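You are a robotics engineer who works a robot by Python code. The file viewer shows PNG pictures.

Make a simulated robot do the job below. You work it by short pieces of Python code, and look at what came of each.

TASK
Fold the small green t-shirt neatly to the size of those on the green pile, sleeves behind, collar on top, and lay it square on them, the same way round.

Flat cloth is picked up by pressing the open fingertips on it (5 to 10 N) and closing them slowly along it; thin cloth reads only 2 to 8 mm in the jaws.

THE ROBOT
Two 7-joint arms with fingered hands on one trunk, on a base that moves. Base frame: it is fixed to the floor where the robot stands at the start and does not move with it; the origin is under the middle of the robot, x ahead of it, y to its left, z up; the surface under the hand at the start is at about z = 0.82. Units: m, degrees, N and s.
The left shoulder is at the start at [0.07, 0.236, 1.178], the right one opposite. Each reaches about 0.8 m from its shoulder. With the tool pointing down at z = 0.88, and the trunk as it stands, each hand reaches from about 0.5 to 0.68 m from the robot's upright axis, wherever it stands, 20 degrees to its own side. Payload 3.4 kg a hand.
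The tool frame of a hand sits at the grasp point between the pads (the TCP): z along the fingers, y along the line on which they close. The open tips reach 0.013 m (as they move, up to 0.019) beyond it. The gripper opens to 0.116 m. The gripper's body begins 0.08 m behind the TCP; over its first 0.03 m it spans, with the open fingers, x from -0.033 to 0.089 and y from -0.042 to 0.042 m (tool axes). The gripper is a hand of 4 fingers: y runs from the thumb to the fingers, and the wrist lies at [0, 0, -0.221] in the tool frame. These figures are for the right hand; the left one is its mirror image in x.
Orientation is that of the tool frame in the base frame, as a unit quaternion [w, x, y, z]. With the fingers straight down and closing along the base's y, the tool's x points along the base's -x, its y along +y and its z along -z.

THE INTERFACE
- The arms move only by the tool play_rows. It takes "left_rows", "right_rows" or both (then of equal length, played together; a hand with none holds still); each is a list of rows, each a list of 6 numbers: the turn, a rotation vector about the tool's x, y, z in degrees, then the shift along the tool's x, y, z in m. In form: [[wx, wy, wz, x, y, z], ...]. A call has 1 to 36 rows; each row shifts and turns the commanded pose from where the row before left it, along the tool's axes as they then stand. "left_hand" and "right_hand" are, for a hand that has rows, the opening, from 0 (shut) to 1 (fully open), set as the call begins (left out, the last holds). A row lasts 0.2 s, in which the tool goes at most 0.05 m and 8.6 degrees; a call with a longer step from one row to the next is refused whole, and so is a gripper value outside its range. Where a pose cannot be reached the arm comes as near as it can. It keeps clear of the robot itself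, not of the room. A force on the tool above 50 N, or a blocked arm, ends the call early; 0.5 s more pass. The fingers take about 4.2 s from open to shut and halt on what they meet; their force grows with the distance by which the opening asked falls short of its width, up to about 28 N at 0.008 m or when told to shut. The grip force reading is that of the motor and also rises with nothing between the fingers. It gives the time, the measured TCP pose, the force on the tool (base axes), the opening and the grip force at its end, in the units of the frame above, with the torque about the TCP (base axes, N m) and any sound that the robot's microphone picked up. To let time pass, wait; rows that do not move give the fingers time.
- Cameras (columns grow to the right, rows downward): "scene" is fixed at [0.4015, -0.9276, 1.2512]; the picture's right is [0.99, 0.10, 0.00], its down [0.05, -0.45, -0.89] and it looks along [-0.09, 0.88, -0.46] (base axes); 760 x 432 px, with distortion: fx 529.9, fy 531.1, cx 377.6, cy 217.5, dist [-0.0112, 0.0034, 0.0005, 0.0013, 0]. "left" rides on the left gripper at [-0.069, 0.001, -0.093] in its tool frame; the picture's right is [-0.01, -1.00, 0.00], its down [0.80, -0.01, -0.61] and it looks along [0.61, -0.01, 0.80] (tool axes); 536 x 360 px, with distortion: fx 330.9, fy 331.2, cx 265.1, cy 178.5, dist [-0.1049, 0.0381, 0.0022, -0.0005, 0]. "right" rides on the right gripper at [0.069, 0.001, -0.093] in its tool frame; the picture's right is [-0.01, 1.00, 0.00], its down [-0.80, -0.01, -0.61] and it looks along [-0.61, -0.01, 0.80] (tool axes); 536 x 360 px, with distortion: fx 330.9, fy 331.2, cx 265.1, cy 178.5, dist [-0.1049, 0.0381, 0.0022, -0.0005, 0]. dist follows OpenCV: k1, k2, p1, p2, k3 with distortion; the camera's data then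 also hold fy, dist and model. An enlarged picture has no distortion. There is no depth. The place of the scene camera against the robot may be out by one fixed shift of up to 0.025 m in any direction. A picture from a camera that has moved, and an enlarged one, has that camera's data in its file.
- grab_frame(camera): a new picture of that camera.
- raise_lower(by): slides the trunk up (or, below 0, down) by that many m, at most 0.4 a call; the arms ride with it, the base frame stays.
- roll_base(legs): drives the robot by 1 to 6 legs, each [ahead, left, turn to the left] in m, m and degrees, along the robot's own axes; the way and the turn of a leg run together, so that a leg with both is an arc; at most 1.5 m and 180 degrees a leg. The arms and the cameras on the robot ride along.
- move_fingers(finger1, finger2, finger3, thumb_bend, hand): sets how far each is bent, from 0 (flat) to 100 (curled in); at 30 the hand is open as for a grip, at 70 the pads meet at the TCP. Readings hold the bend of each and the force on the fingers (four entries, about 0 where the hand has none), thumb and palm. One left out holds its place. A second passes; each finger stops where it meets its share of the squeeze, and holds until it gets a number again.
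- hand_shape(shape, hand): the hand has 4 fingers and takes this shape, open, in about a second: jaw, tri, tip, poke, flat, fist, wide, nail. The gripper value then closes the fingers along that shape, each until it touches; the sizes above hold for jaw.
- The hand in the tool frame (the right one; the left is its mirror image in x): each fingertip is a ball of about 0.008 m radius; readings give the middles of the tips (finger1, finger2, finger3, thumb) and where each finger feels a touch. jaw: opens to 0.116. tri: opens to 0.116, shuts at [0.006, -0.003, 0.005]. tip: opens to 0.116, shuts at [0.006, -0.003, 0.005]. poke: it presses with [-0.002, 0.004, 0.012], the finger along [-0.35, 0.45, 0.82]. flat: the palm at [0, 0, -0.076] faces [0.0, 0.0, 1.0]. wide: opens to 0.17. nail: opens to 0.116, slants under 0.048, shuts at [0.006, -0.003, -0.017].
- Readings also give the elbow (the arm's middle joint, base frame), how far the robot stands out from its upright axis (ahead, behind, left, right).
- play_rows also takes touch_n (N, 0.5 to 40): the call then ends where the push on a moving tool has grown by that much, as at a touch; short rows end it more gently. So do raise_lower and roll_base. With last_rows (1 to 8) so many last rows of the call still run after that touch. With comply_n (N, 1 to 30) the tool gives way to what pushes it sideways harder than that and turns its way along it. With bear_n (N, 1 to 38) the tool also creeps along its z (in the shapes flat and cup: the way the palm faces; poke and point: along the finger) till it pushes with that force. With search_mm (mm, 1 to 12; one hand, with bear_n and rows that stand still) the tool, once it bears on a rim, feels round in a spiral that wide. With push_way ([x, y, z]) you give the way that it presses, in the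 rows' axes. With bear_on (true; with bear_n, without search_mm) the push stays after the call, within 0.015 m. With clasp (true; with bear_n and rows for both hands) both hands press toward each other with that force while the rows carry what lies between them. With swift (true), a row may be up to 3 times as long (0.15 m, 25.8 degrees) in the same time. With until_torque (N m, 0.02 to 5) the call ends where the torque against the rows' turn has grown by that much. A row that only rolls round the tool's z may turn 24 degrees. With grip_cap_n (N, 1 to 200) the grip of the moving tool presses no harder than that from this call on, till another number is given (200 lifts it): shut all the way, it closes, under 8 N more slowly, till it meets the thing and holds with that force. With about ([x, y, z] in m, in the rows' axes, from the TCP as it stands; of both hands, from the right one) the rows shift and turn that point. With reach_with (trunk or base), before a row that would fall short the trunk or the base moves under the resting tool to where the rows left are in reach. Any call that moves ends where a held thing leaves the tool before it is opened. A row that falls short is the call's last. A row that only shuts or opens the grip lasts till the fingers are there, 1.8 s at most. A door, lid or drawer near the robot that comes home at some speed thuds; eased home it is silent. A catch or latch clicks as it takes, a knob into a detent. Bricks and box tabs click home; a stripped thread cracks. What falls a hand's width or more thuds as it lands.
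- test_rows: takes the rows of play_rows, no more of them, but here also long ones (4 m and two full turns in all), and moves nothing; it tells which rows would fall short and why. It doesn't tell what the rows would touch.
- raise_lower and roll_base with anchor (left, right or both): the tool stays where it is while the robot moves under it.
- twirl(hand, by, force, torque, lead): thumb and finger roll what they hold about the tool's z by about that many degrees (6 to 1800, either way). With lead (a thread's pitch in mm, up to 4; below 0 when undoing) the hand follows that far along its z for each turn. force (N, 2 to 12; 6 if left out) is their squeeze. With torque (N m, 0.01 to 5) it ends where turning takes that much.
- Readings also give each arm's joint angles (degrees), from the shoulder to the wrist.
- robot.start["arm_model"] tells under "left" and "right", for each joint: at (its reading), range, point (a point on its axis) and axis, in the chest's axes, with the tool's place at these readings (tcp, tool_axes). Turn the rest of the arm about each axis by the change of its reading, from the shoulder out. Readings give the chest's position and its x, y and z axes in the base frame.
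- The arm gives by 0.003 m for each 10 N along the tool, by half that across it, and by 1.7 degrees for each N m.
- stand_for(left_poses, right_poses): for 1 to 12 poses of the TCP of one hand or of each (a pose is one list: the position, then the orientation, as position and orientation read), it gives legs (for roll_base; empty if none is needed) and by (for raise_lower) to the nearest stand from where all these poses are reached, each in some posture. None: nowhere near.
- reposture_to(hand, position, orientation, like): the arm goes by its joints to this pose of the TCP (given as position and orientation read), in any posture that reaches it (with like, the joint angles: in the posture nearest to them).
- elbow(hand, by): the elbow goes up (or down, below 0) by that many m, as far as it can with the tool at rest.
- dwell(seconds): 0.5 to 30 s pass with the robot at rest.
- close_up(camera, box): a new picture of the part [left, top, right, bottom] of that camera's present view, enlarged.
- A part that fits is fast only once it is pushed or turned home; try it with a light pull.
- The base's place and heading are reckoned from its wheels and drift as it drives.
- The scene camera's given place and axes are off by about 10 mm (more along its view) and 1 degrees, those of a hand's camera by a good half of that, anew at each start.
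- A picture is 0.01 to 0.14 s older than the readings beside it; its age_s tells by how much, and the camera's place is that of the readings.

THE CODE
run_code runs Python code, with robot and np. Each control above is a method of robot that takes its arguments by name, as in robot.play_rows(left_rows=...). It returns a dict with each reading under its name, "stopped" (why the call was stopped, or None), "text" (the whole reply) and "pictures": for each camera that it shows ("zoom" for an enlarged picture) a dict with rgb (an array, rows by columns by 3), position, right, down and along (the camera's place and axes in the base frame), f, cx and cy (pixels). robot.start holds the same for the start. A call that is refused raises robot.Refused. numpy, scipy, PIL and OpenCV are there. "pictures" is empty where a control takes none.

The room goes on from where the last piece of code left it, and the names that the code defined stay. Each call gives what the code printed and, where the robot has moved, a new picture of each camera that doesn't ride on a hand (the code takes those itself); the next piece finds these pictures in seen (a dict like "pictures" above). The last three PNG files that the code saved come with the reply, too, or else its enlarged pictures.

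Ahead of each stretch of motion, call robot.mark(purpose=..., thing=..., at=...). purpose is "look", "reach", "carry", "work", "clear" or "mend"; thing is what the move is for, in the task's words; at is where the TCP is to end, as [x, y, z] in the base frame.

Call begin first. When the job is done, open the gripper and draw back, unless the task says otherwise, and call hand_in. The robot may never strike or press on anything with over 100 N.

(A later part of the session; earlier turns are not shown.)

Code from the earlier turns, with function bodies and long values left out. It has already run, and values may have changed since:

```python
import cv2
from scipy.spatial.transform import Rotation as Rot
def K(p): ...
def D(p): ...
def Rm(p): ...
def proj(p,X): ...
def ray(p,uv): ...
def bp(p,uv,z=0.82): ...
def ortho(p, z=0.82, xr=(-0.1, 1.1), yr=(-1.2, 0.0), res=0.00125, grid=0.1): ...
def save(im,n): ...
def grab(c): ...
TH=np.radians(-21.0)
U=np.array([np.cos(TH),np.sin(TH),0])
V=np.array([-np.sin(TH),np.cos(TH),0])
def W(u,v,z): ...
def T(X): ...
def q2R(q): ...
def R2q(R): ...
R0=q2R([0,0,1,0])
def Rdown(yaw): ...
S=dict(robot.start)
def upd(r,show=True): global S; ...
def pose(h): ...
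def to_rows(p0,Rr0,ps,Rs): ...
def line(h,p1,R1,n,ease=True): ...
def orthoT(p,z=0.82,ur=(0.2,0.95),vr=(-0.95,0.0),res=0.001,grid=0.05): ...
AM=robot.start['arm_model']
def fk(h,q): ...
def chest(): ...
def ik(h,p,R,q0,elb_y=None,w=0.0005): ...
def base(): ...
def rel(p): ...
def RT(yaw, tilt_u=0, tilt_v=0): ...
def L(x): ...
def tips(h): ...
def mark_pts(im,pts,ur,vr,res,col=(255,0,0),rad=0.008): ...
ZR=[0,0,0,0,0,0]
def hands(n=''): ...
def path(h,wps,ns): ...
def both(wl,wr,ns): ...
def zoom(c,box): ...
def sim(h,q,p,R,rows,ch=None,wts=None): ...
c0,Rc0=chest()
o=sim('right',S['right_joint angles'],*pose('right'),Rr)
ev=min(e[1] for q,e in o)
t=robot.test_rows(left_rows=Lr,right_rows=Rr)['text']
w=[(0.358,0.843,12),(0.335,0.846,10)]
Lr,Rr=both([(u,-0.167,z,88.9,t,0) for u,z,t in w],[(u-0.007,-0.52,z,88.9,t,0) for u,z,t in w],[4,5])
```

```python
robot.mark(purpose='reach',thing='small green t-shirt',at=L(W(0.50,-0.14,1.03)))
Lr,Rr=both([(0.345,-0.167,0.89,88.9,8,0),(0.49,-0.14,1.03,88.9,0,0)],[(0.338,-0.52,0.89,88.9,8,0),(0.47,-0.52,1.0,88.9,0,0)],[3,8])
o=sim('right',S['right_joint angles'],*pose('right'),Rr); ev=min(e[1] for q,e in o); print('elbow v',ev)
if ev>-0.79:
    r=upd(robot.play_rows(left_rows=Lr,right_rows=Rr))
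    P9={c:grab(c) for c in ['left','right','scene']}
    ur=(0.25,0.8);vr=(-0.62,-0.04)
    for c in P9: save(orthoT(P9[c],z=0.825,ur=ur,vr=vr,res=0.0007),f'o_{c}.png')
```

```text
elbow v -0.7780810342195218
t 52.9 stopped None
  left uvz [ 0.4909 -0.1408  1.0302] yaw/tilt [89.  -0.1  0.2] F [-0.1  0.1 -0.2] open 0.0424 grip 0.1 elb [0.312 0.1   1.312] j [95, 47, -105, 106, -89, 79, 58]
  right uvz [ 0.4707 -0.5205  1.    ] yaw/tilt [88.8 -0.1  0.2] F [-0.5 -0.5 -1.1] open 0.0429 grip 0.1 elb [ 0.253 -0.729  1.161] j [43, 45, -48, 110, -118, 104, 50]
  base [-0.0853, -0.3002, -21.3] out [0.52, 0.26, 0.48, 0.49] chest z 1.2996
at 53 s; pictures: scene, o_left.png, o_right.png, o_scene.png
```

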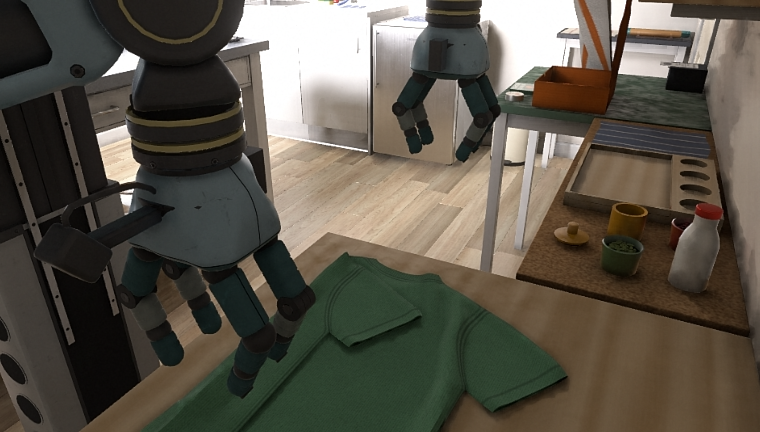

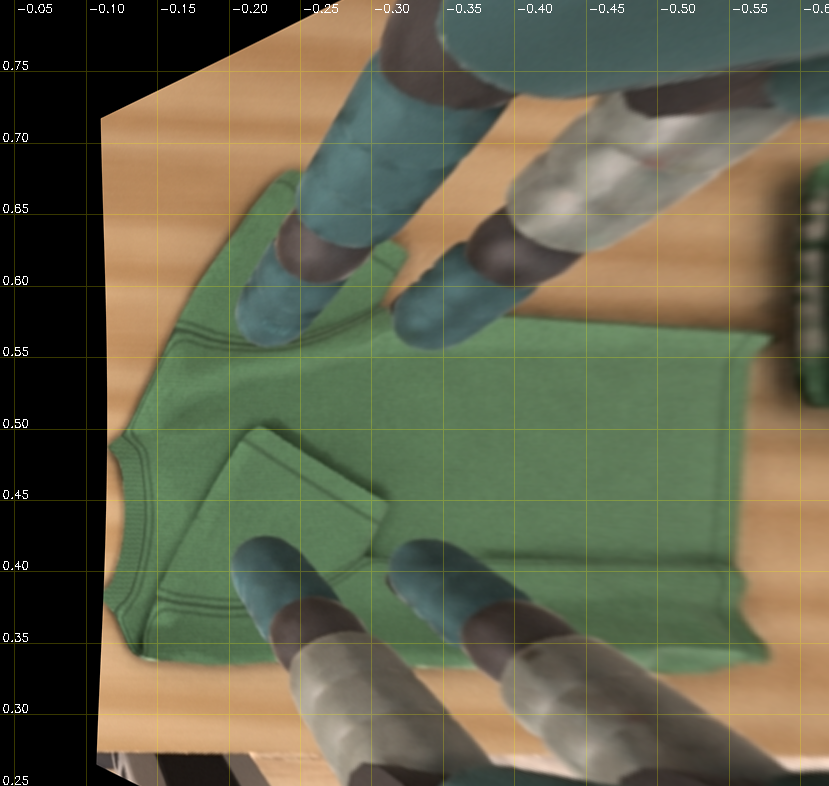

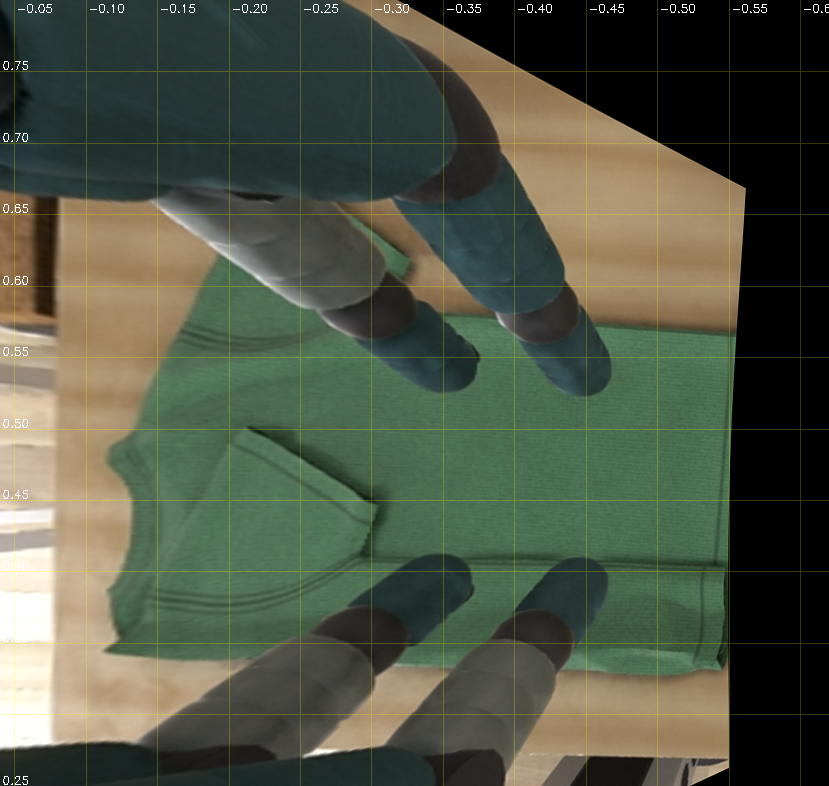

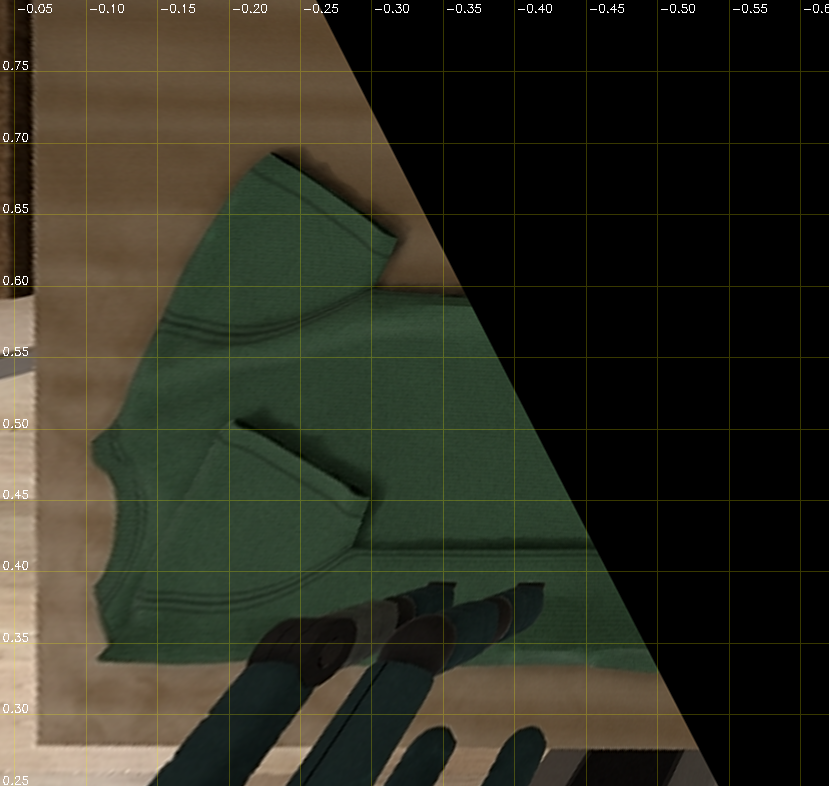

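```python
robot.mark(purpose='reach',thing='small green t-shirt',at=L(W(0.64,-0.27,0.87)))
r=upd(robot.roll_base(legs=[[0.077,-0.042,0]]))
print(T(base()[0]))
P10={c:grab(c) for c in ['left','right']}
ur=(0.25,0.8);vr=(-0.62,-0.04)
for c in P10: save(orthoT(P10[c],z=0.825,ur=ur,vr=vr,res=0.0007),f'o_{c}.png')
save(zoom('right',[140,20,400,194])['rgb'],'z.png')
```

```text
t 54.8 stopped None
  left uvz [ 0.5631 -0.1823  1.0301] yaw/tilt [89.1 -0.2  0. ] F [0.3 0.1 0.3] open 0.0424 grip 0.1 elb [0.385 0.059 1.312] j [95, 47, -105, 106, -90, 79, 58]
  right uvz [ 0.5431 -0.5621  1.0003] yaw/tilt [88.8 -0.1 -0.1] F [-0.6 -0.6  0.2] open 0.0429 grip 0.1 elb [ 0.327 -0.771  1.161] j [43, 45, -48, 110, -118, 104, 50]
  base [-0.0303, -0.3711, -21.5] out [0.52, 0.26, 0.49, 0.49] chest z 1.2996
[ 0.10470286 -0.35731025  0.        ]
at 55 s; pictures: scene, o_left.png, o_right.png, z.png
```

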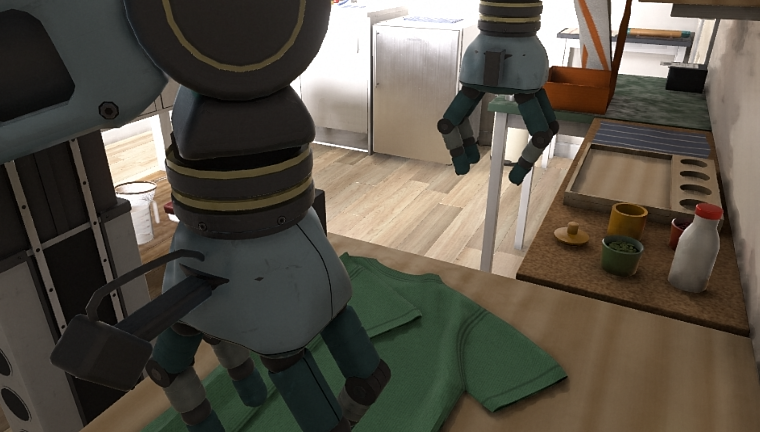

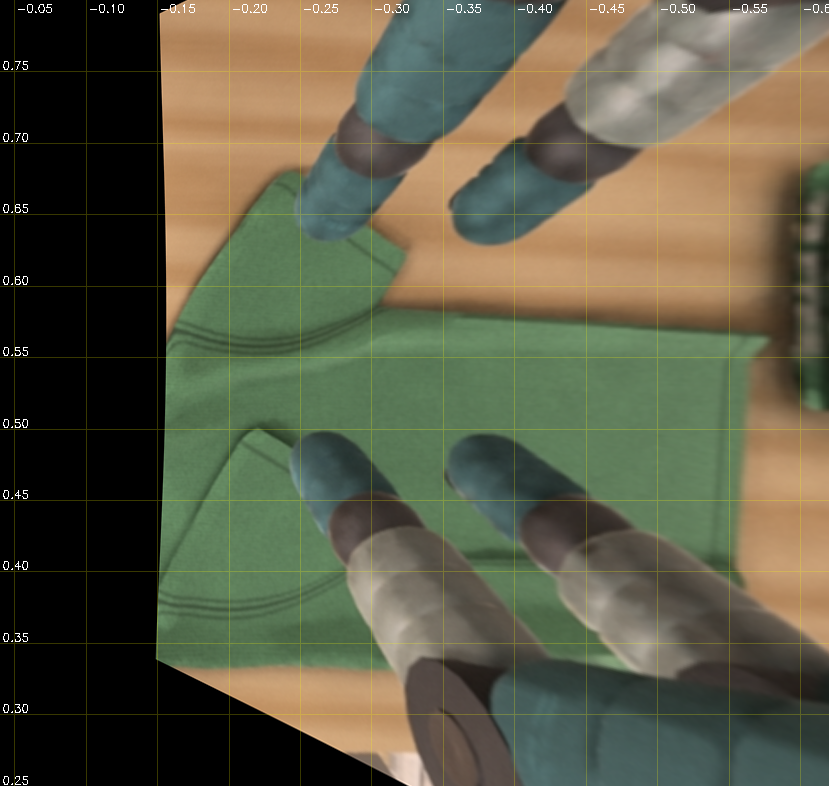

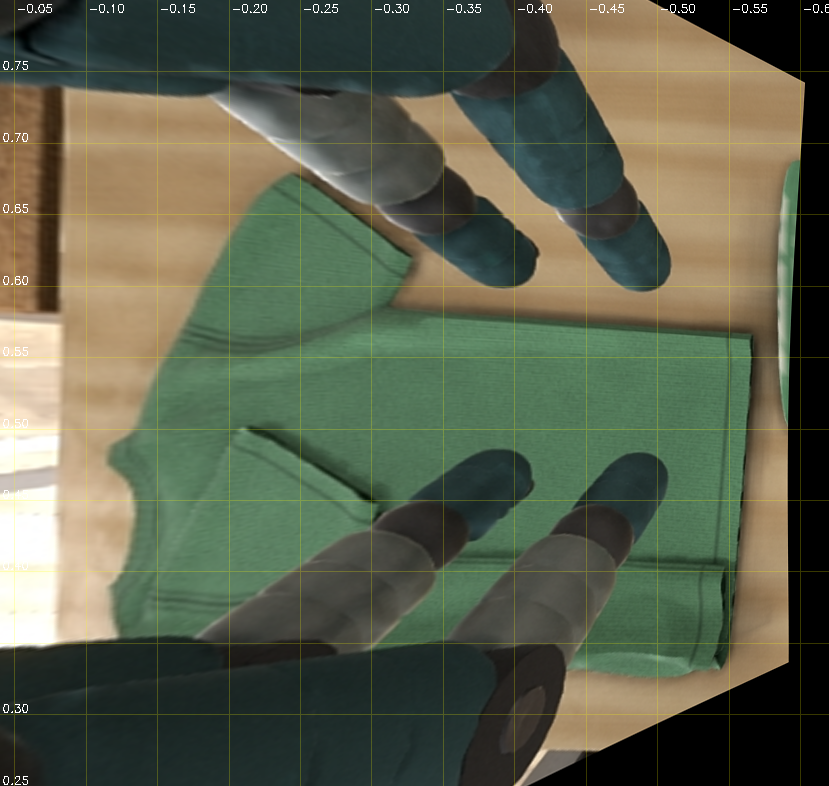

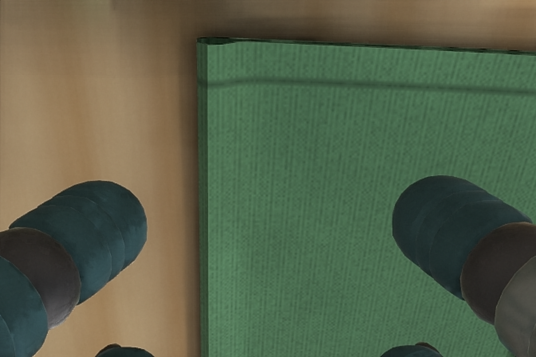

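```python
robot.mark(purpose='reach',thing='small green t-shirt',at=L(W(0.631,-0.265,0.836)))
Lr=line('left',W(0.631,-0.265,0.857),RT(55.4),9); Rr=line('right',W(0.545,-0.535,0.857),RT(86.5),9)
o=sim('right',S['right_joint angles'],*pose('right'),Rr); ev=min(e[1] for q,e in o); print('elbow v',ev)
t=robot.test_rows(left_rows=Lr+[[0,0,0,0,0,0.03]],right_rows=Rr+[[0,0,0,0,0,0.03]])['text']; print(t.split('left fingertips')[0])
def landing(h,z=0.825,half=0.1,res=0.0004):
    p=grab(h); c=T(pose(h)[0]); ur=(c[0]-half,c[0]+half); vr=(c[1]-half,c[1]+half)
    return mark_pts(orthoT(p,z=z,ur=ur,vr=vr,res=res,grid=0.02),T(tips(h)),ur,vr,res)[:int(2*half/res)-1,:int(2*half/res)-1]
if t.startswith('every row') and ev>-0.785:
    r=upd(robot.play_rows(left_rows=Lr,right_rows=Rr,left_hand=0.28,right_hand=0.23))
    save(np.concatenate([landing('left'),landing('right')],1),'land.png')
```

```text
elbow v -0.7674843315799461
every row is in reach

t 57.1 stopped None
  left uvz [ 0.6319 -0.2661  0.8568] yaw/tilt [55.4  0.1  0. ] F [-0.1  0.4  0.4] open 0.0312 grip 0.0 elb [ 0.434 -0.075  1.216] j [74, 16, -107, 62, -94, 64, 16]
  right uvz [ 0.5453 -0.536   0.8561] yaw/tilt [86.5 -0.1 -0.1] F [-0.6  0.4 -0.7] open 0.0268 grip 0.0 elb [ 0.316 -0.737  1.117] j [35, 37, -58, 94, -132, 86, 49]
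  base [-0.0303, -0.3711, -21.5] out [0.59, 0.26, 0.36, 0.46] chest z 1.2996
at 57 s; pictures: scene, land.png
```

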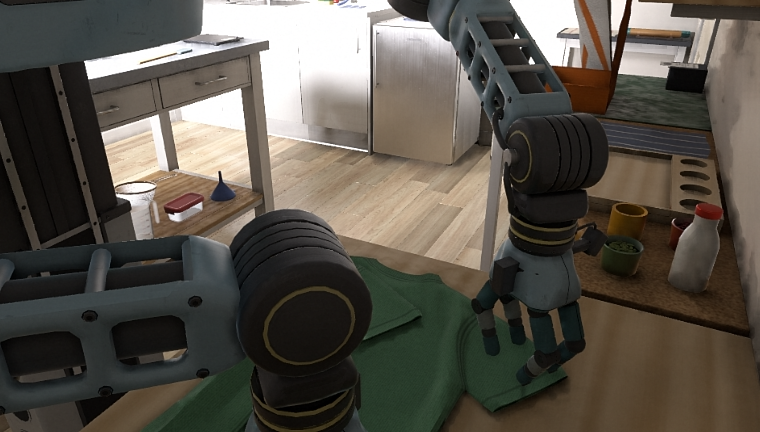

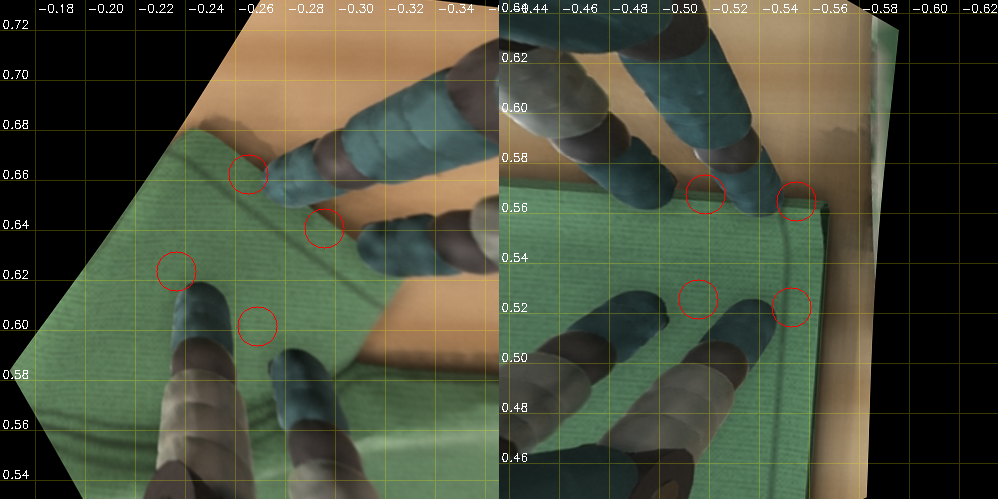

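```python
Lr=line('left',W(0.630,-0.2645,0.843),RT(55.4),2,False)+[[0,0,0,0,0,0.003]]*5
Rr=line('right',W(0.5445,-0.536,0.843),RT(86.5),2,False)+[[0,0,0,0,0,0.003]]*5
r=upd(robot.play_rows(left_rows=Lr,right_rows=Rr,touch_n=4))
r=upd(robot.play_rows(left_rows=[ZR]*3,right_rows=[ZR]*3,bear_n=7))
if min(S['left_wrist_force'][2],S['right_wrist_force'][2])>3.5:
    robot.mark(purpose='work',thing='small green t-shirt',at=L(W(0.619,-0.257,0.835)))
    r=upd(robot.play_rows(left_rows=[ZR]+[[0,0,0,0,0.002,0]]*6+[ZR],right_rows=[ZR]+[[0,0,0,0,0.0016,0]]*6+[ZR],bear_n=7,left_hand=0,right_hand=0))
    print(S['left_fingertips'],S['right_fingertips'])
P11=hands()
```

```text
t 59.2 stopped stopped in row 7 (left hand): the force on the tool changed by as much as was asked; the commanded pose now lies on the row's line, as far along as the tool got
  left uvz [ 0.6298 -0.2642  0.8361] yaw/tilt [55.6 -0.  -0.3] F [0.4 0.4 1.4] open 0.0323 grip 0.1 elb [ 0.431 -0.081  1.205] j [71, 14, -108, 59, -95, 62, 15]
  right uvz [ 0.5444 -0.5356  0.8357] yaw/tilt [86.6  0.   0. ] F [-0.1 -0.7  0.3] open 0.0273 grip 0.0 elb [ 0.315 -0.732  1.112] j [34, 36, -59, 91, -133, 84, 48]
  base [-0.0303, -0.3711, -21.5] out [0.59, 0.26, 0.35, 0.45] chest z 1.2995
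t 60.5 stopped None
  left uvz [ 0.6297 -0.2642  0.8353] yaw/tilt [55.6 -0.  -0.3] F [0.4 0.6 6.1] open 0.0331 grip 0.1 elb [ 0.43  -0.082  1.204] j [71, 14, -108, 58, -95, 61, 14]
  right uvz [ 0.5445 -0.5355  0.835 ] yaw/tilt [86.5 -0.1  0.1] F [-1.2 -0.8  6.5] open 0.0273 grip 0.0 elb [ 0.316 -0.73   1.112] j [34, 35, -59, 90, -133, 83, 48]
  base [-0.0303, -0.3711, -21.5] out [0.59, 0.26, 0.35, 0.45] chest z 1.2997
t 64.3 stopped None
  left uvz [ 0.6208 -0.2585  0.8351] yaw/tilt [55.6  0.2 -0.3] F [ 1.8 -0.9  5.9] open 0.0011 grip 27.4 elb [ 0.429 -0.069  1.206] j [72, 17, -108, 63, -96, 61, 16]
  right uvz [ 0.5356 -0.5351  0.8344] yaw/tilt [86.5  0.1  0.1] F [ 2.2 -0.9  6.7] open 0.0011 grip 27.7 elb [ 0.311 -0.735  1.111] j [33, 36, -59, 93, -133, 83, 50]
  base [-0.0303, -0.3711, -21.5] out [0.58, 0.26, 0.36, 0.46] chest z 1.2996
[[-0.0191, 0.0113, 0.0033], [0.0189, 0.0021, 0.0049], [0.0188, -0.0125, 0.0035], [-0.0179, -0.0054, 0.0034]] [[0.0197, 0.0133, 0.0038], [-0.0194, 0.0095, 0.0033], [-0.0192, -0.0052, 0.0024], [0.019, -0.0029, 0.0037]]
at 65 s; pictures: scene, hands.png
```

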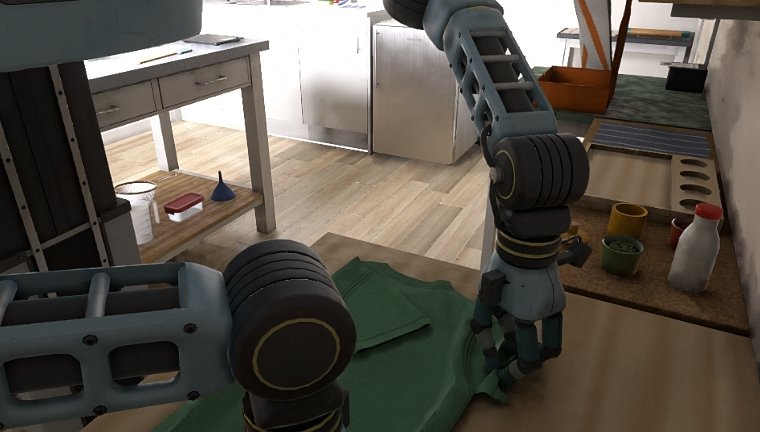

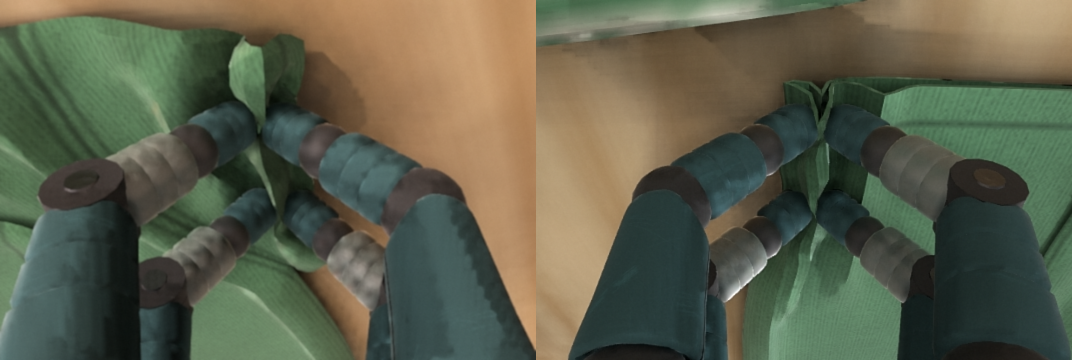

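```python
P11['scene']=grab('scene')
ur=(0.25,0.72);vr=(-0.62,-0.04)
for c in P11: save(orthoT(P11[c],z=0.825,ur=ur,vr=vr,res=0.0007),f'o_{c}.png')
```

```text
at 67 s; pictures: o_left.png, o_right.png, o_scene.png
```

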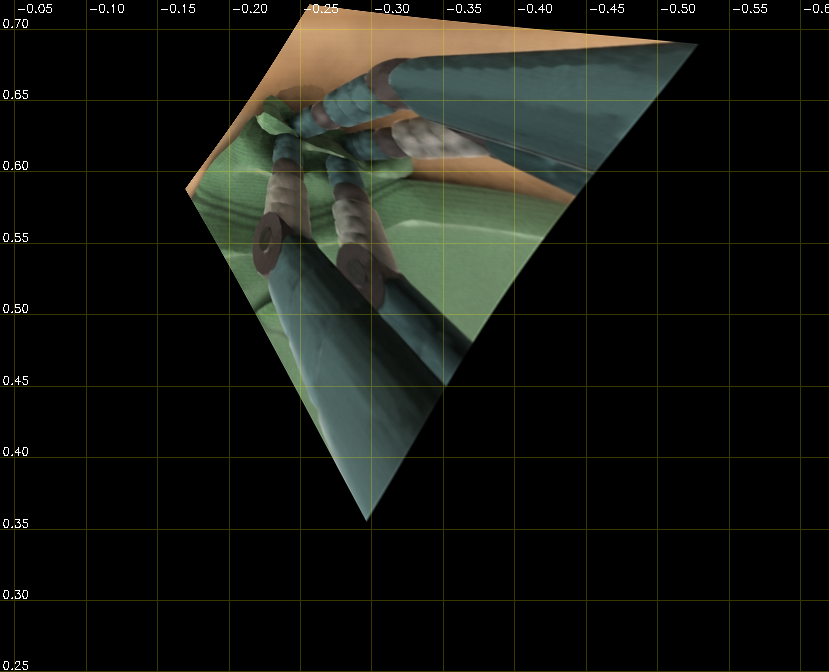

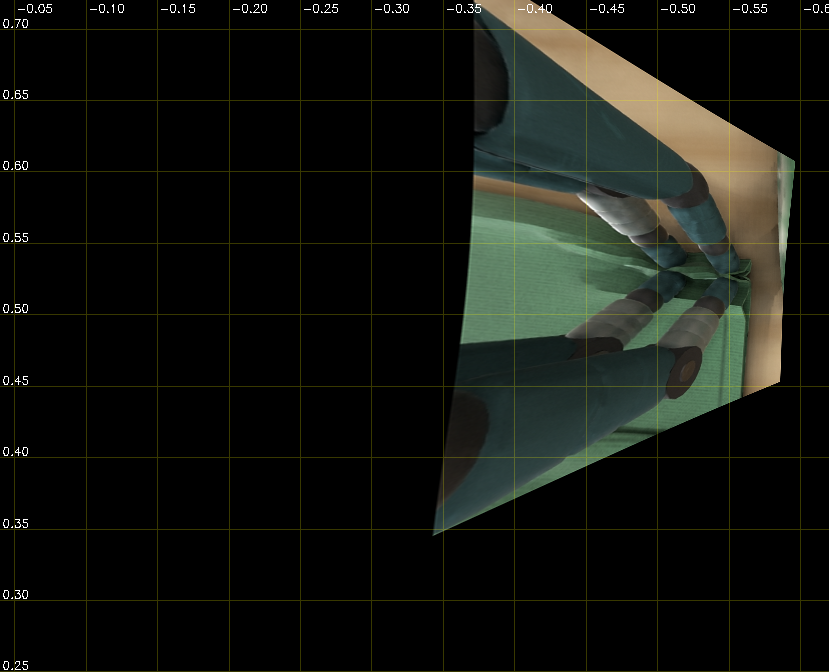

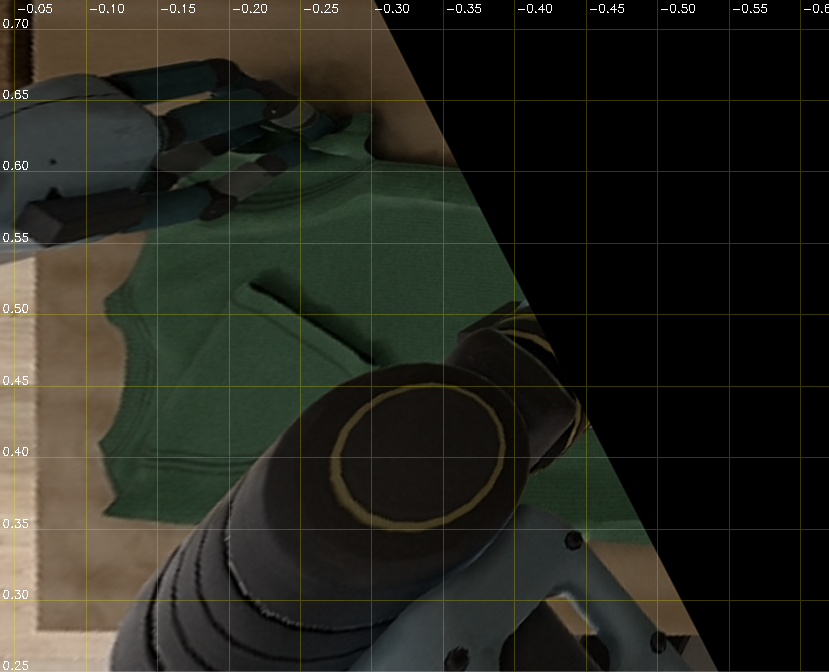

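```python
robot.mark(purpose='work',thing='small green t-shirt',at=L(W(0.435,-0.25,0.85)))
wl=[(0.603,-0.256,0.880,64,0,0),(0.53,-0.25,0.918,86,0,0),(0.462,-0.249,0.885,108,0,0),(0.437,-0.25,0.853,116.5,0,0)]
wr=[(0.531,-0.535,0.850,86.4,3,0),(0.515,-0.535,0.862,86.2,8,0),(0.502,-0.534,0.856,86,13,0),(0.496,-0.534,0.848,86,15,0)]
Lr,Rr=both(wl,wr,[4,5,5,4])
o=sim('right',S['right_joint angles'],*pose('right'),Rr); ev=min(e[1] for q,e in o); print('elbow v',ev)
t=robot.test_rows(left_rows=Lr,right_rows=Rr)['text']; print(t.split('left fingertips')[0])
if t.startswith('every row') and ev>-0.785:
    r=upd(robot.play_rows(left_rows=Lr,right_rows=Rr))
    P12=hands(); P12['scene']=grab('scene')
    save(orthoT(P12['scene'],z=0.828,ur=ur,vr=vr,res=0.0007),'o_scene.png')
```

```text
elbow v -0.7760020804676867
every row is in reach

t 71.9 stopped None
  left uvz [ 0.4369 -0.2484  0.8499] yaw/tilt [116.3  -0.5  -0. ] F [ 0.7 -0.2  0.4] open 0.0012 grip 28.2 elb [0.395 0.019 1.211] j [70, 36, -114, 112, -120, 66, 113]
  right uvz [ 0.4957 -0.5331  0.8454] yaw/tilt [ 86.2  -0.8 -14.7] F [ 0.2  0.5 -0.5] open 0.0009 grip 28.1 elb [ 0.262 -0.775  1.117] j [23, 47, -62, 114, -151, 76, 64]
  base [-0.0303, -0.3711, -21.5] out [0.44, 0.26, 0.45, 0.49] chest z 1.3003
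at 73 s; pictures: scene, hands.png, o_scene.png
```

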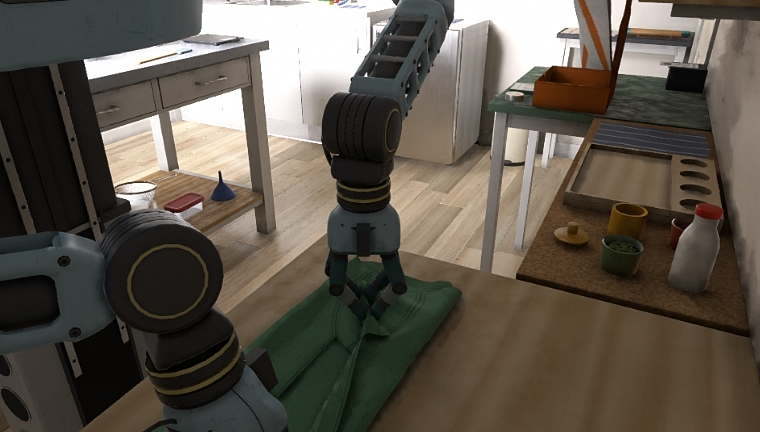

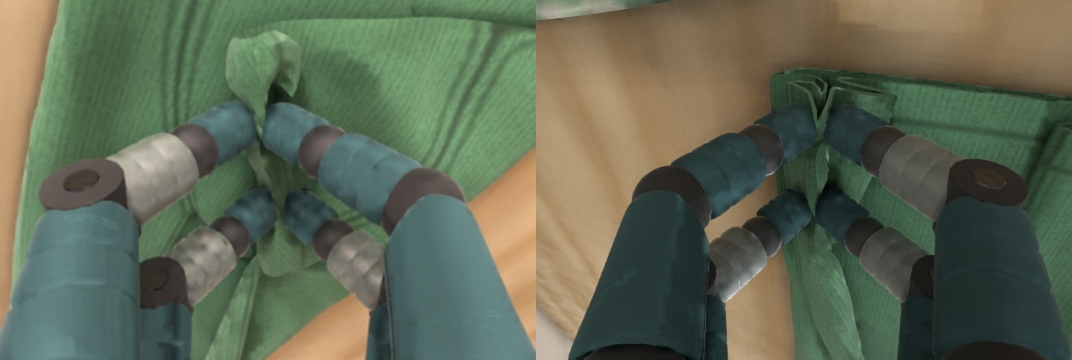

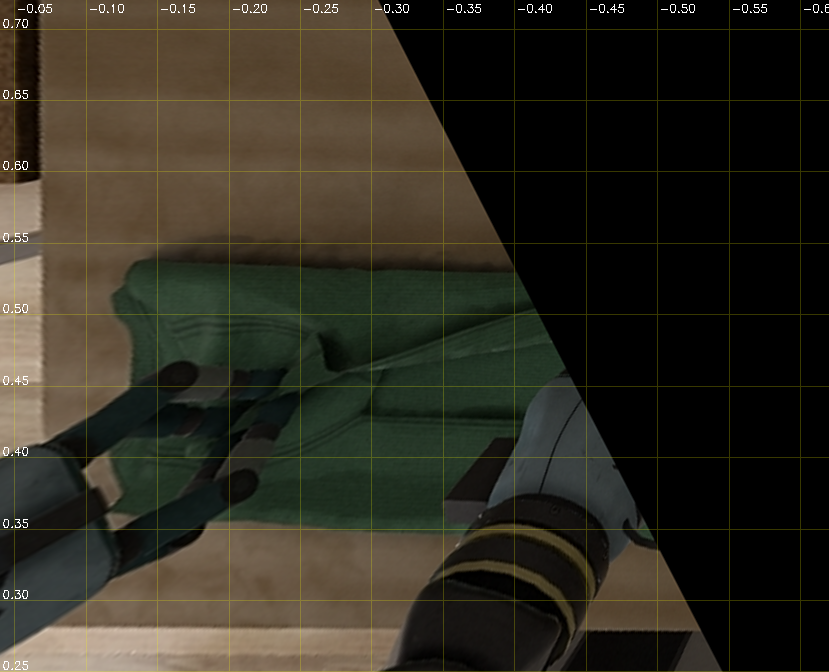

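```python
robot.mark(purpose='work',thing='small green t-shirt',at=L(W(0.413,-0.261,0.85)))
Lr=line('left',W(0.413,-0.260,0.850),RT(116.4),8,False); Rr=line('right',W(0.473,-0.532,0.846),RT(86.2,15),8,False)
r=upd(robot.play_rows(left_rows=Lr,right_rows=Rr,left_hand=0.28,right_hand=0.26))
P13=hands(); P13['scene']=grab('scene')
save(orthoT(P13['scene'],z=0.828,ur=ur,vr=vr,res=0.0007),'o_scene.png')
```

```text
t 75.0 stopped None
  left uvz [ 0.4125 -0.2598  0.8504] yaw/tilt [116.3   0.    0. ] F [0.7 0.1 0. ] open 0.0222 grip 0.7 elb [0.395 0.015 1.204] j [69, 35, -114, 116, -124, 67, 118]
  right uvz [ 0.4733 -0.5328  0.8458] yaw/tilt [ 86.2  -1.2 -15.2] F [-1.1 -0.2  0.2] open 0.0307 grip 0.2 elb [ 0.25  -0.783  1.12 ] j [20, 49, -62, 118, -154, 75, 67]
  base [-0.0303, -0.3711, -21.5] out [0.42, 0.26, 0.44, 0.5] chest z 1.3003
at 75 s; pictures: scene, hands.png, o_scene.png
```

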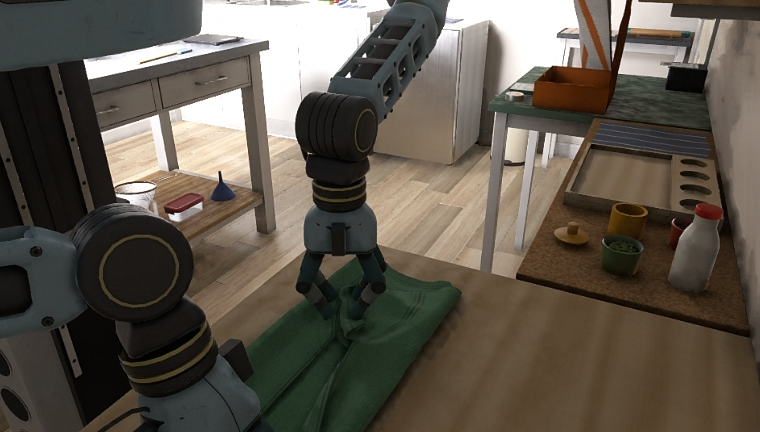

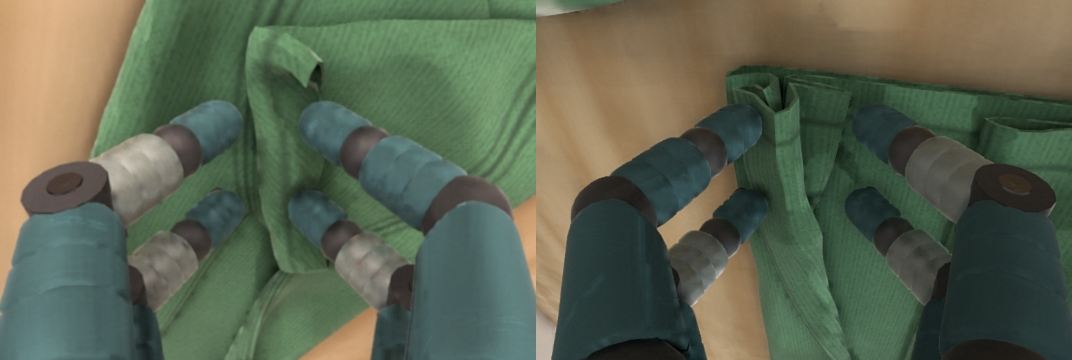

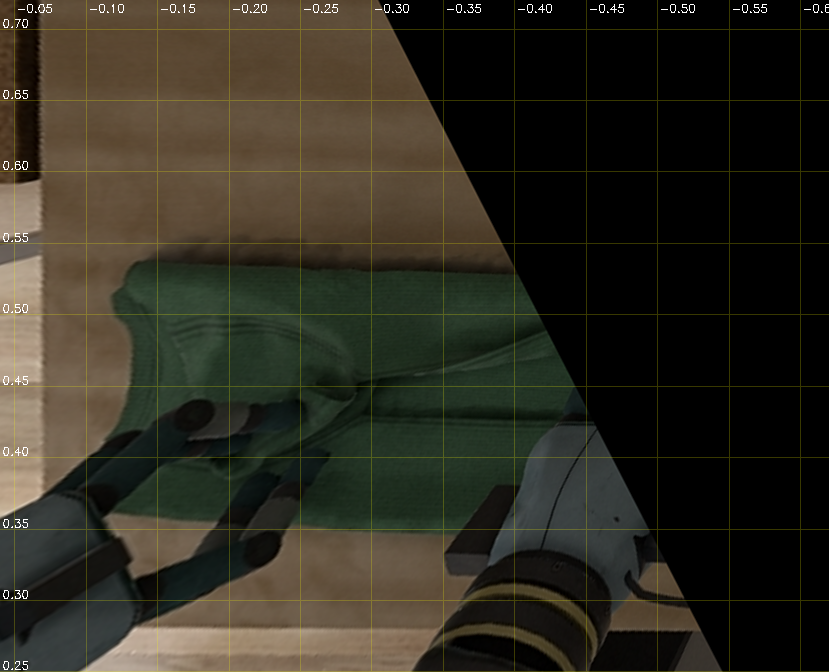

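```python
save(cv2.resize(zoom('right',[160,40,380,188])['rgb'],None,fx=1.8,fy=1.8,interpolation=cv2.INTER_CUBIC),'z1.png')
save(cv2.resize(zoom('left',[150,0,420,300])['rgb'],None,fx=1.8,fy=1.8,interpolation=cv2.INTER_CUBIC),'z2.png')
save(np.concatenate([landing('left',0.835),landing('right',0.835)],1),'land.png')
print(T(tips('left')),T(tips('right')))
```

```text
[[ 0.38935402 -0.24973316  0.8467    ]
 [ 0.40558688 -0.28443221  0.8462    ]
 [ 0.43580573 -0.26974137  0.8465    ]
 [ 0.4206478  -0.23473484  0.8463    ]] [[ 0.45122823 -0.55002048  0.83404142]
 [ 0.45267041 -0.51165307  0.83547042]
 [ 0.4990633  -0.51511393  0.84884136]
 [ 0.49506864 -0.5529944   0.84661377]]
at 75 s; pictures: z1.png, z2.png, land.png
```

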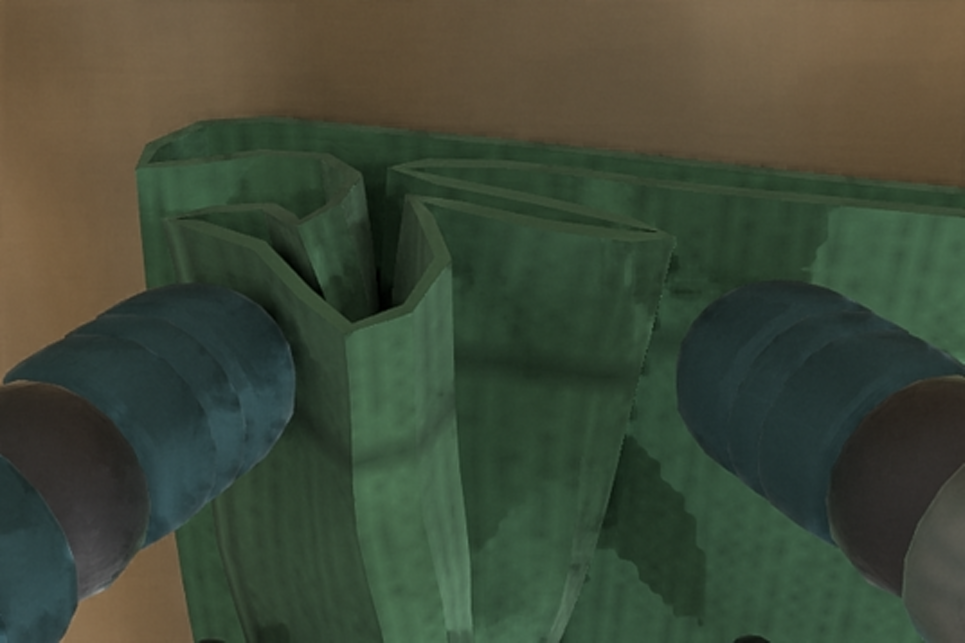

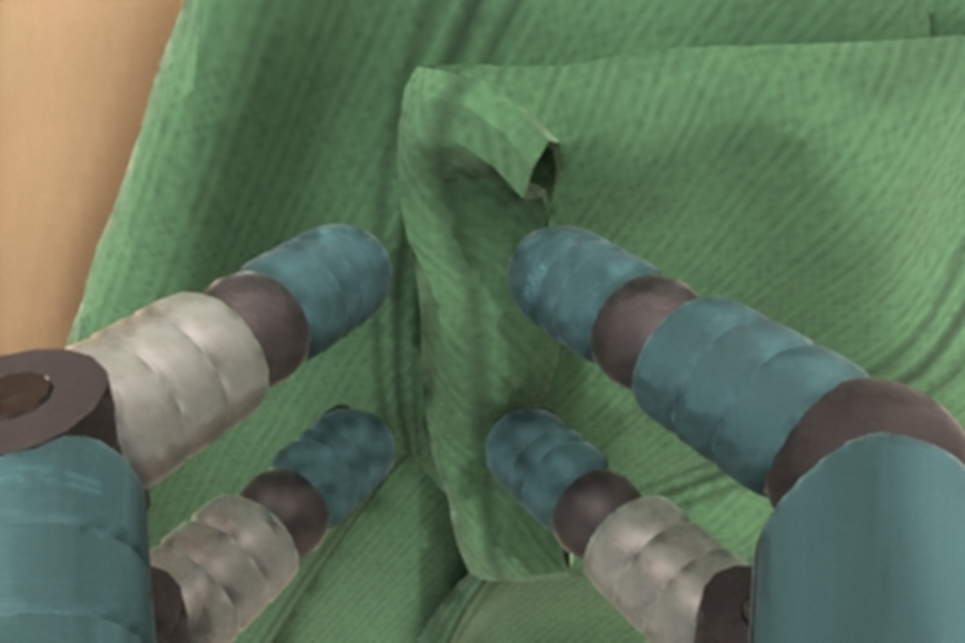

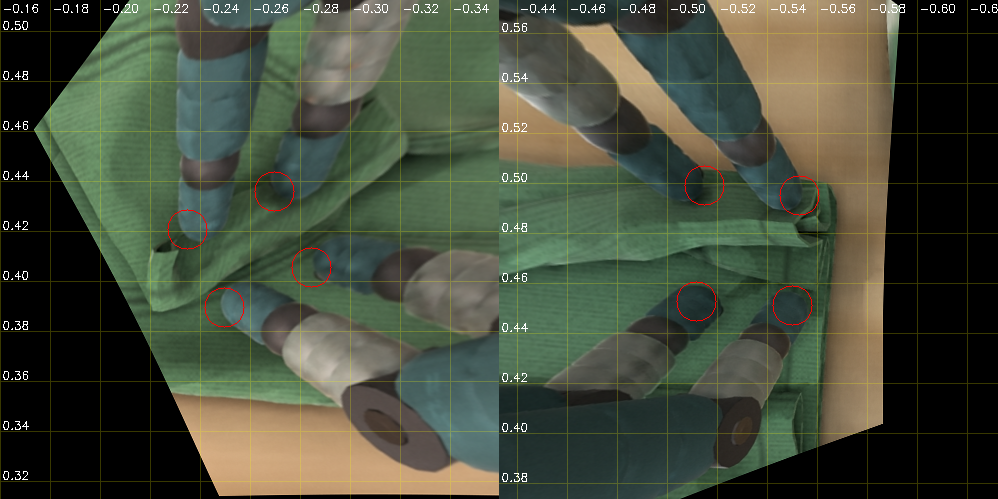

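```python
robot.mark(purpose='work',thing='small green t-shirt',at=L(W(0.38,-0.275,0.852)))
wl=[(0.407,-0.263,0.850,116.4,0,0),(0.383,-0.274,0.850,116.4,0,0),(0.376,-0.277,0.858,116.4,0,0)]
wr=[(0.472,-0.532,0.851,86.2,-8,0),(0.437,-0.530,0.850,86.2,-8,0),(0.428,-0.530,0.857,86.2,-8,0)]
Lr,Rr=both(wl,wr,[5,7,3])
o=sim('right',S['right_joint angles'],*pose('right'),Rr); ev=min(e[1] for q,e in o); print('elbow v',ev)
t=robot.test_rows(left_rows=Lr,right_rows=Rr)['text']; print(t.split('left fingertips')[0])
if t.startswith('every row') and ev>-0.79:
    r=upd(robot.play_rows(left_rows=Lr,right_rows=Rr))
    P14=hands(); P14['scene']=grab('scene')
    save(orthoT(P14['scene'],z=0.828,ur=ur,vr=vr,res=0.0007),'o_scene.png')
```

```text
elbow v -0.7756687145969917
every row is in reach

t 78.7 stopped None
  left uvz [ 0.3767 -0.277   0.8579] yaw/tilt [116.8   0.    0. ] F [ 0.8  0.1 -0.3] open 0.029 grip 0.0 elb [0.398 0.004 1.196] j [68, 33, -115, 121, -127, 71, 126]
  right uvz [ 0.4274 -0.5306  0.8573] yaw/tilt [86.3  0.6  8. ] F [-0.7 -0.4  0.2] open 0.0307 grip 0.0 elb [ 0.272 -0.771  1.116] j [26, 46, -60, 113, -129, 91, 60]
  base [-0.0303, -0.3711, -21.5] out [0.41, 0.26, 0.43, 0.49] chest z 1.2993
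at 79 s; pictures: scene, hands.png, o_scene.png
```

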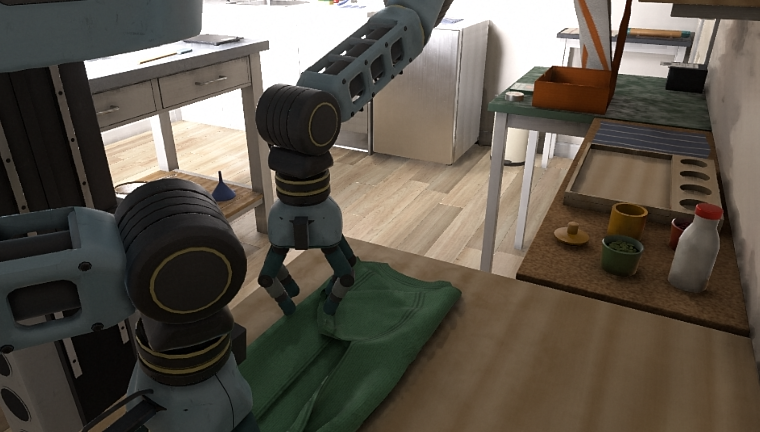

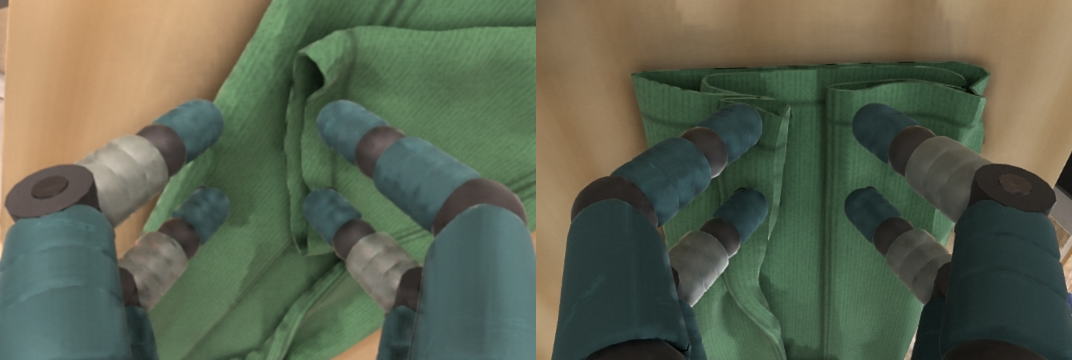

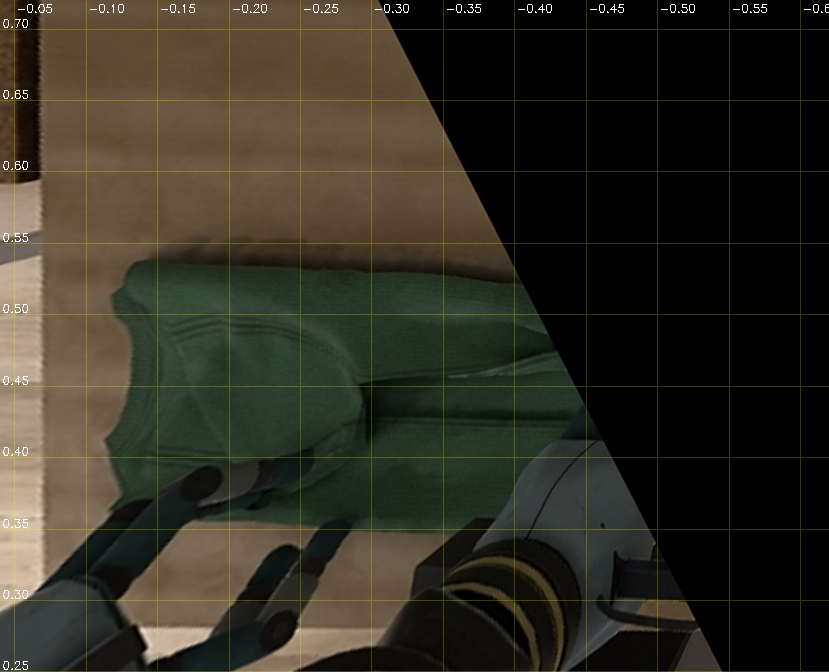

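```python
import time
# fast FK / IK
def rotm(a,t):
    K_=np.array([[0,-a[2],a[1]],[a[2],0,-a[0]],[-a[1],a[0],0]]); return np.eye(3)+np.sin(t)*K_+(1-np.cos(t))*K_@K_
AMn={h:(np.array(AM[h]['point']+[AM[h]['tcp']],float),np.array([np.array(a)/np.linalg.norm(a) for a in AM[h]['axis']]),Rot.from_matrix(np.array(AM[h]['tool_axes']).T).as_matrix(),np.array(AM[h]['at']),np.array(AM[h]['range'])) for h in AM}
def fkf(h,q):
    P,A,R,at,_=AMn[h]; P=P.copy();A=A.copy()
    for i in range(7):
        r=rotm(A[i],np.radians(q[i]-at[i])); P[i+1:]=P[i]+(P[i+1:]-P[i])@r.T; A[i+1:]=A[i+1:]@r.T; R=r@R
    return P,A,R
def track(h,q,p,Rm_,it=6):
    rg=AMn[h][4]; q=np.array(q,float)
    for k in range(it):
        P,A,R=fkf(h,q); E=Rm_@R.T; e=np.r_[p-P[-1],0.2*Rot.from_matrix(E).as_rotvec()]
        if np.abs(e).max()<2e-4: break
        J=np.r_[np.cross(A,P[-1]-P[:7]).T,0.2*A.T]
        dq=np.degrees(J.T@np.linalg.solve(J@J.T+1e-5*np.eye(6),e))
        bad=((q+dq)<rg[:,0])|((q+dq)>rg[:,1])
        if bad.any():
            J[:,bad]=0; dq=np.degrees(J.T@np.linalg.solve(J@J.T+1e-5*np.eye(6),e))
        q=np.clip(q+dq*min(1,15/(np.abs(dq).max()+1e-9)),rg[:,0],rg[:,1])
    P,A,R=fkf(h,q); return q,P,np.linalg.norm(p-P[-1])+0.2*Rot.from_matrix(Rm_@R.T).magnitude()
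def segd(a,b,c,d):
    s=np.linspace(0,1,9)[:,None]; X=a+(b-a)*s; Y=c+(d-c)*s
    return np.linalg.norm(X[:,None]-Y[None],axis=2).min()
def run(states,q0,n=5,verbose=False):
    """states: list of (stand(u,v,head,zc), left(u,v,z,yaw,tu,tv), right(...))"""
    q=dict(q0); res=[]
    for a,b in zip(states[:-1],states[1:]):
        for k in np.linspace(0,1,n+1)[1:]:
            st,wl,wr=[np.array(x)*(1-k)+np.array(y)*k for x,y in zip(a,b)]
            c=W(st[0],st[1],st[3]); Rc=Rot.from_euler('z',st[2]+np.degrees(TH),degrees=True); PP={};er={};PL={}
            for h,w in (('left',wl),('right',wr)):
                q[h],P,er[h]=track(h,q[h],Rc.inv().apply(W(*w[:3])-c),(Rc.inv()*RT(*w[3:])).as_matrix()); PL[h]=P; PP[h]=T(c+Rc.apply(P))
            l,r_=PP['left'],PP['right']
            dd=min(segd(l[i],l[j],r_[m],r_[o]) for i,j in((1,3),(3,4),(4,5)) for m,o in((1,3),(3,4),(4,5),(5,6)))
            ch=min(segd(PL[h][i],PL[h][j],np.array([0.03,-0.06,-0.08]),np.array([0.03,0.06,-0.08])) for h in PL for i,j in((3,4),(4,5)))
            res.append((er['left'],er['right'],min(r_[3][1],r_[1][1]),dd,ch,q['left'][3],q['right'][3]))
        if verbose: print(np.round(res[-1],3),np.round(q['left']),np.round(q['right']),np.round(l[3],2),np.round(r_[3],2))
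    res=np.array(res); return np.r_[res[:,:2].max(0),res[:,2:].min(0)],q
def cur():
    b,hd=base(); bt=T(b); out=[(bt[0],bt[1],hd-np.degrees(TH),S['chest position'][2])]
    for h in ['left','right']:
        p,R=pose(h); z=T(R.apply([0,0,1])); tu=np.degrees(np.arcsin(z[0])); tv=np.degrees(np.arctan2(z[1],-z[2]))
        yaw=((Rot.from_rotvec(U*np.radians(tv))*Rot.from_rotvec(-V*np.radians(tu))).inv()*R*R0.inv()).as_euler('ZYX',degrees=True)[0]-np.degrees(TH)
        out.append(tuple(T(p))+(yaw,tu,tv))
    return tuple(out)
def Q0(): return {h:np.array(S[h+'_joint angles'],float) for h in ['left','right']}
print(np.round(cur()[1],3),np.round(cur()[2],3))
t0=time.time()
for st in [(0.03,-0.29,-15,1.22),(0.03,-0.29,-25,1.22),(0.06,-0.30,-15,1.25),(0.06,-0.30,-25,1.25),(0.06,-0.30,-5,1.25),(0.09,-0.31,-20,1.3),(0.09,-0.31,-20,1.25),(0.06,-0.28,-35,1.22)]:
    sts=[cur(),(st,(0.44,-0.27,0.97,70,0,0),(0.42,-0.52,0.95,60,0,0)),(st,(0.478,-0.535,0.9,0,-3,0),(0.363,-0.535,0.9,0,3,0)),(st,(0.478,-0.535,0.835,0,-3,0),(0.363,-0.535,0.835,0,3,0)),
         (st,(0.49,-0.34,0.98,0,-3,10),(0.375,-0.34,0.98,0,3,10)),(st,(0.50,-0.15,0.86,0,-3,20),(0.385,-0.15,0.86,0,3,20)),(st,(0.505,-0.145,0.84,0,-3,0),(0.385,-0.145,0.84,0,3,0)),
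         (st,(0.49,-0.34,1.05,0,-3,-10),(0.375,-0.34,1.05,0,3,-10))]
    print(st,np.round(run(sts,Q0())[0],3))
print(time.time()-t0)
```

```text
[  0.377  -0.277   0.858 116.838   0.      0.   ] [ 4.2700e-01 -5.3100e-01  8.5700e-01  8.6282e+01 -8.0280e+00 -7.2000e-02]
(0.03, -0.29, -15, 1.22) [ 2.2000e-02  8.6000e-02 -7.6000e-01  1.2500e-01  2.3800e-01  2.9019e+01
  6.1385e+01]
(0.03, -0.29, -25, 1.22) [ 0.     0.189 -0.755  0.125  0.232 48.901 58.316]
(0.06, -0.3, -15, 1.25) [ 2.0000e-03  8.6000e-02 -7.6200e-01  1.2500e-01  2.2400e-01  3.1354e+01
  6.2530e+01]
(0.06, -0.3, -25, 1.25) [ 0.     0.192 -0.757  0.125  0.226 56.544 60.147]
(0.06, -0.3, -5, 1.25) [ 1.6600e-01  5.0000e-02 -7.6600e-01  1.1300e-01  2.3100e-01  3.7104e+01
  6.7443e+01]
(0.09, -0.31, -20, 1.3) [ 0.     0.093 -0.761  0.125  0.194 46.927 59.601]
(0.09, -0.31, -20, 1.25) [ 0.     0.164 -0.762  0.12   0.215 58.405 65.719]
(0.06, -0.28, -35, 1.22) [ 0.     0.246 -0.752  0.125  0.233 71.607 65.964]
0.7568008899688721
at 79 s; pictures: none, as the robot has not moved
```

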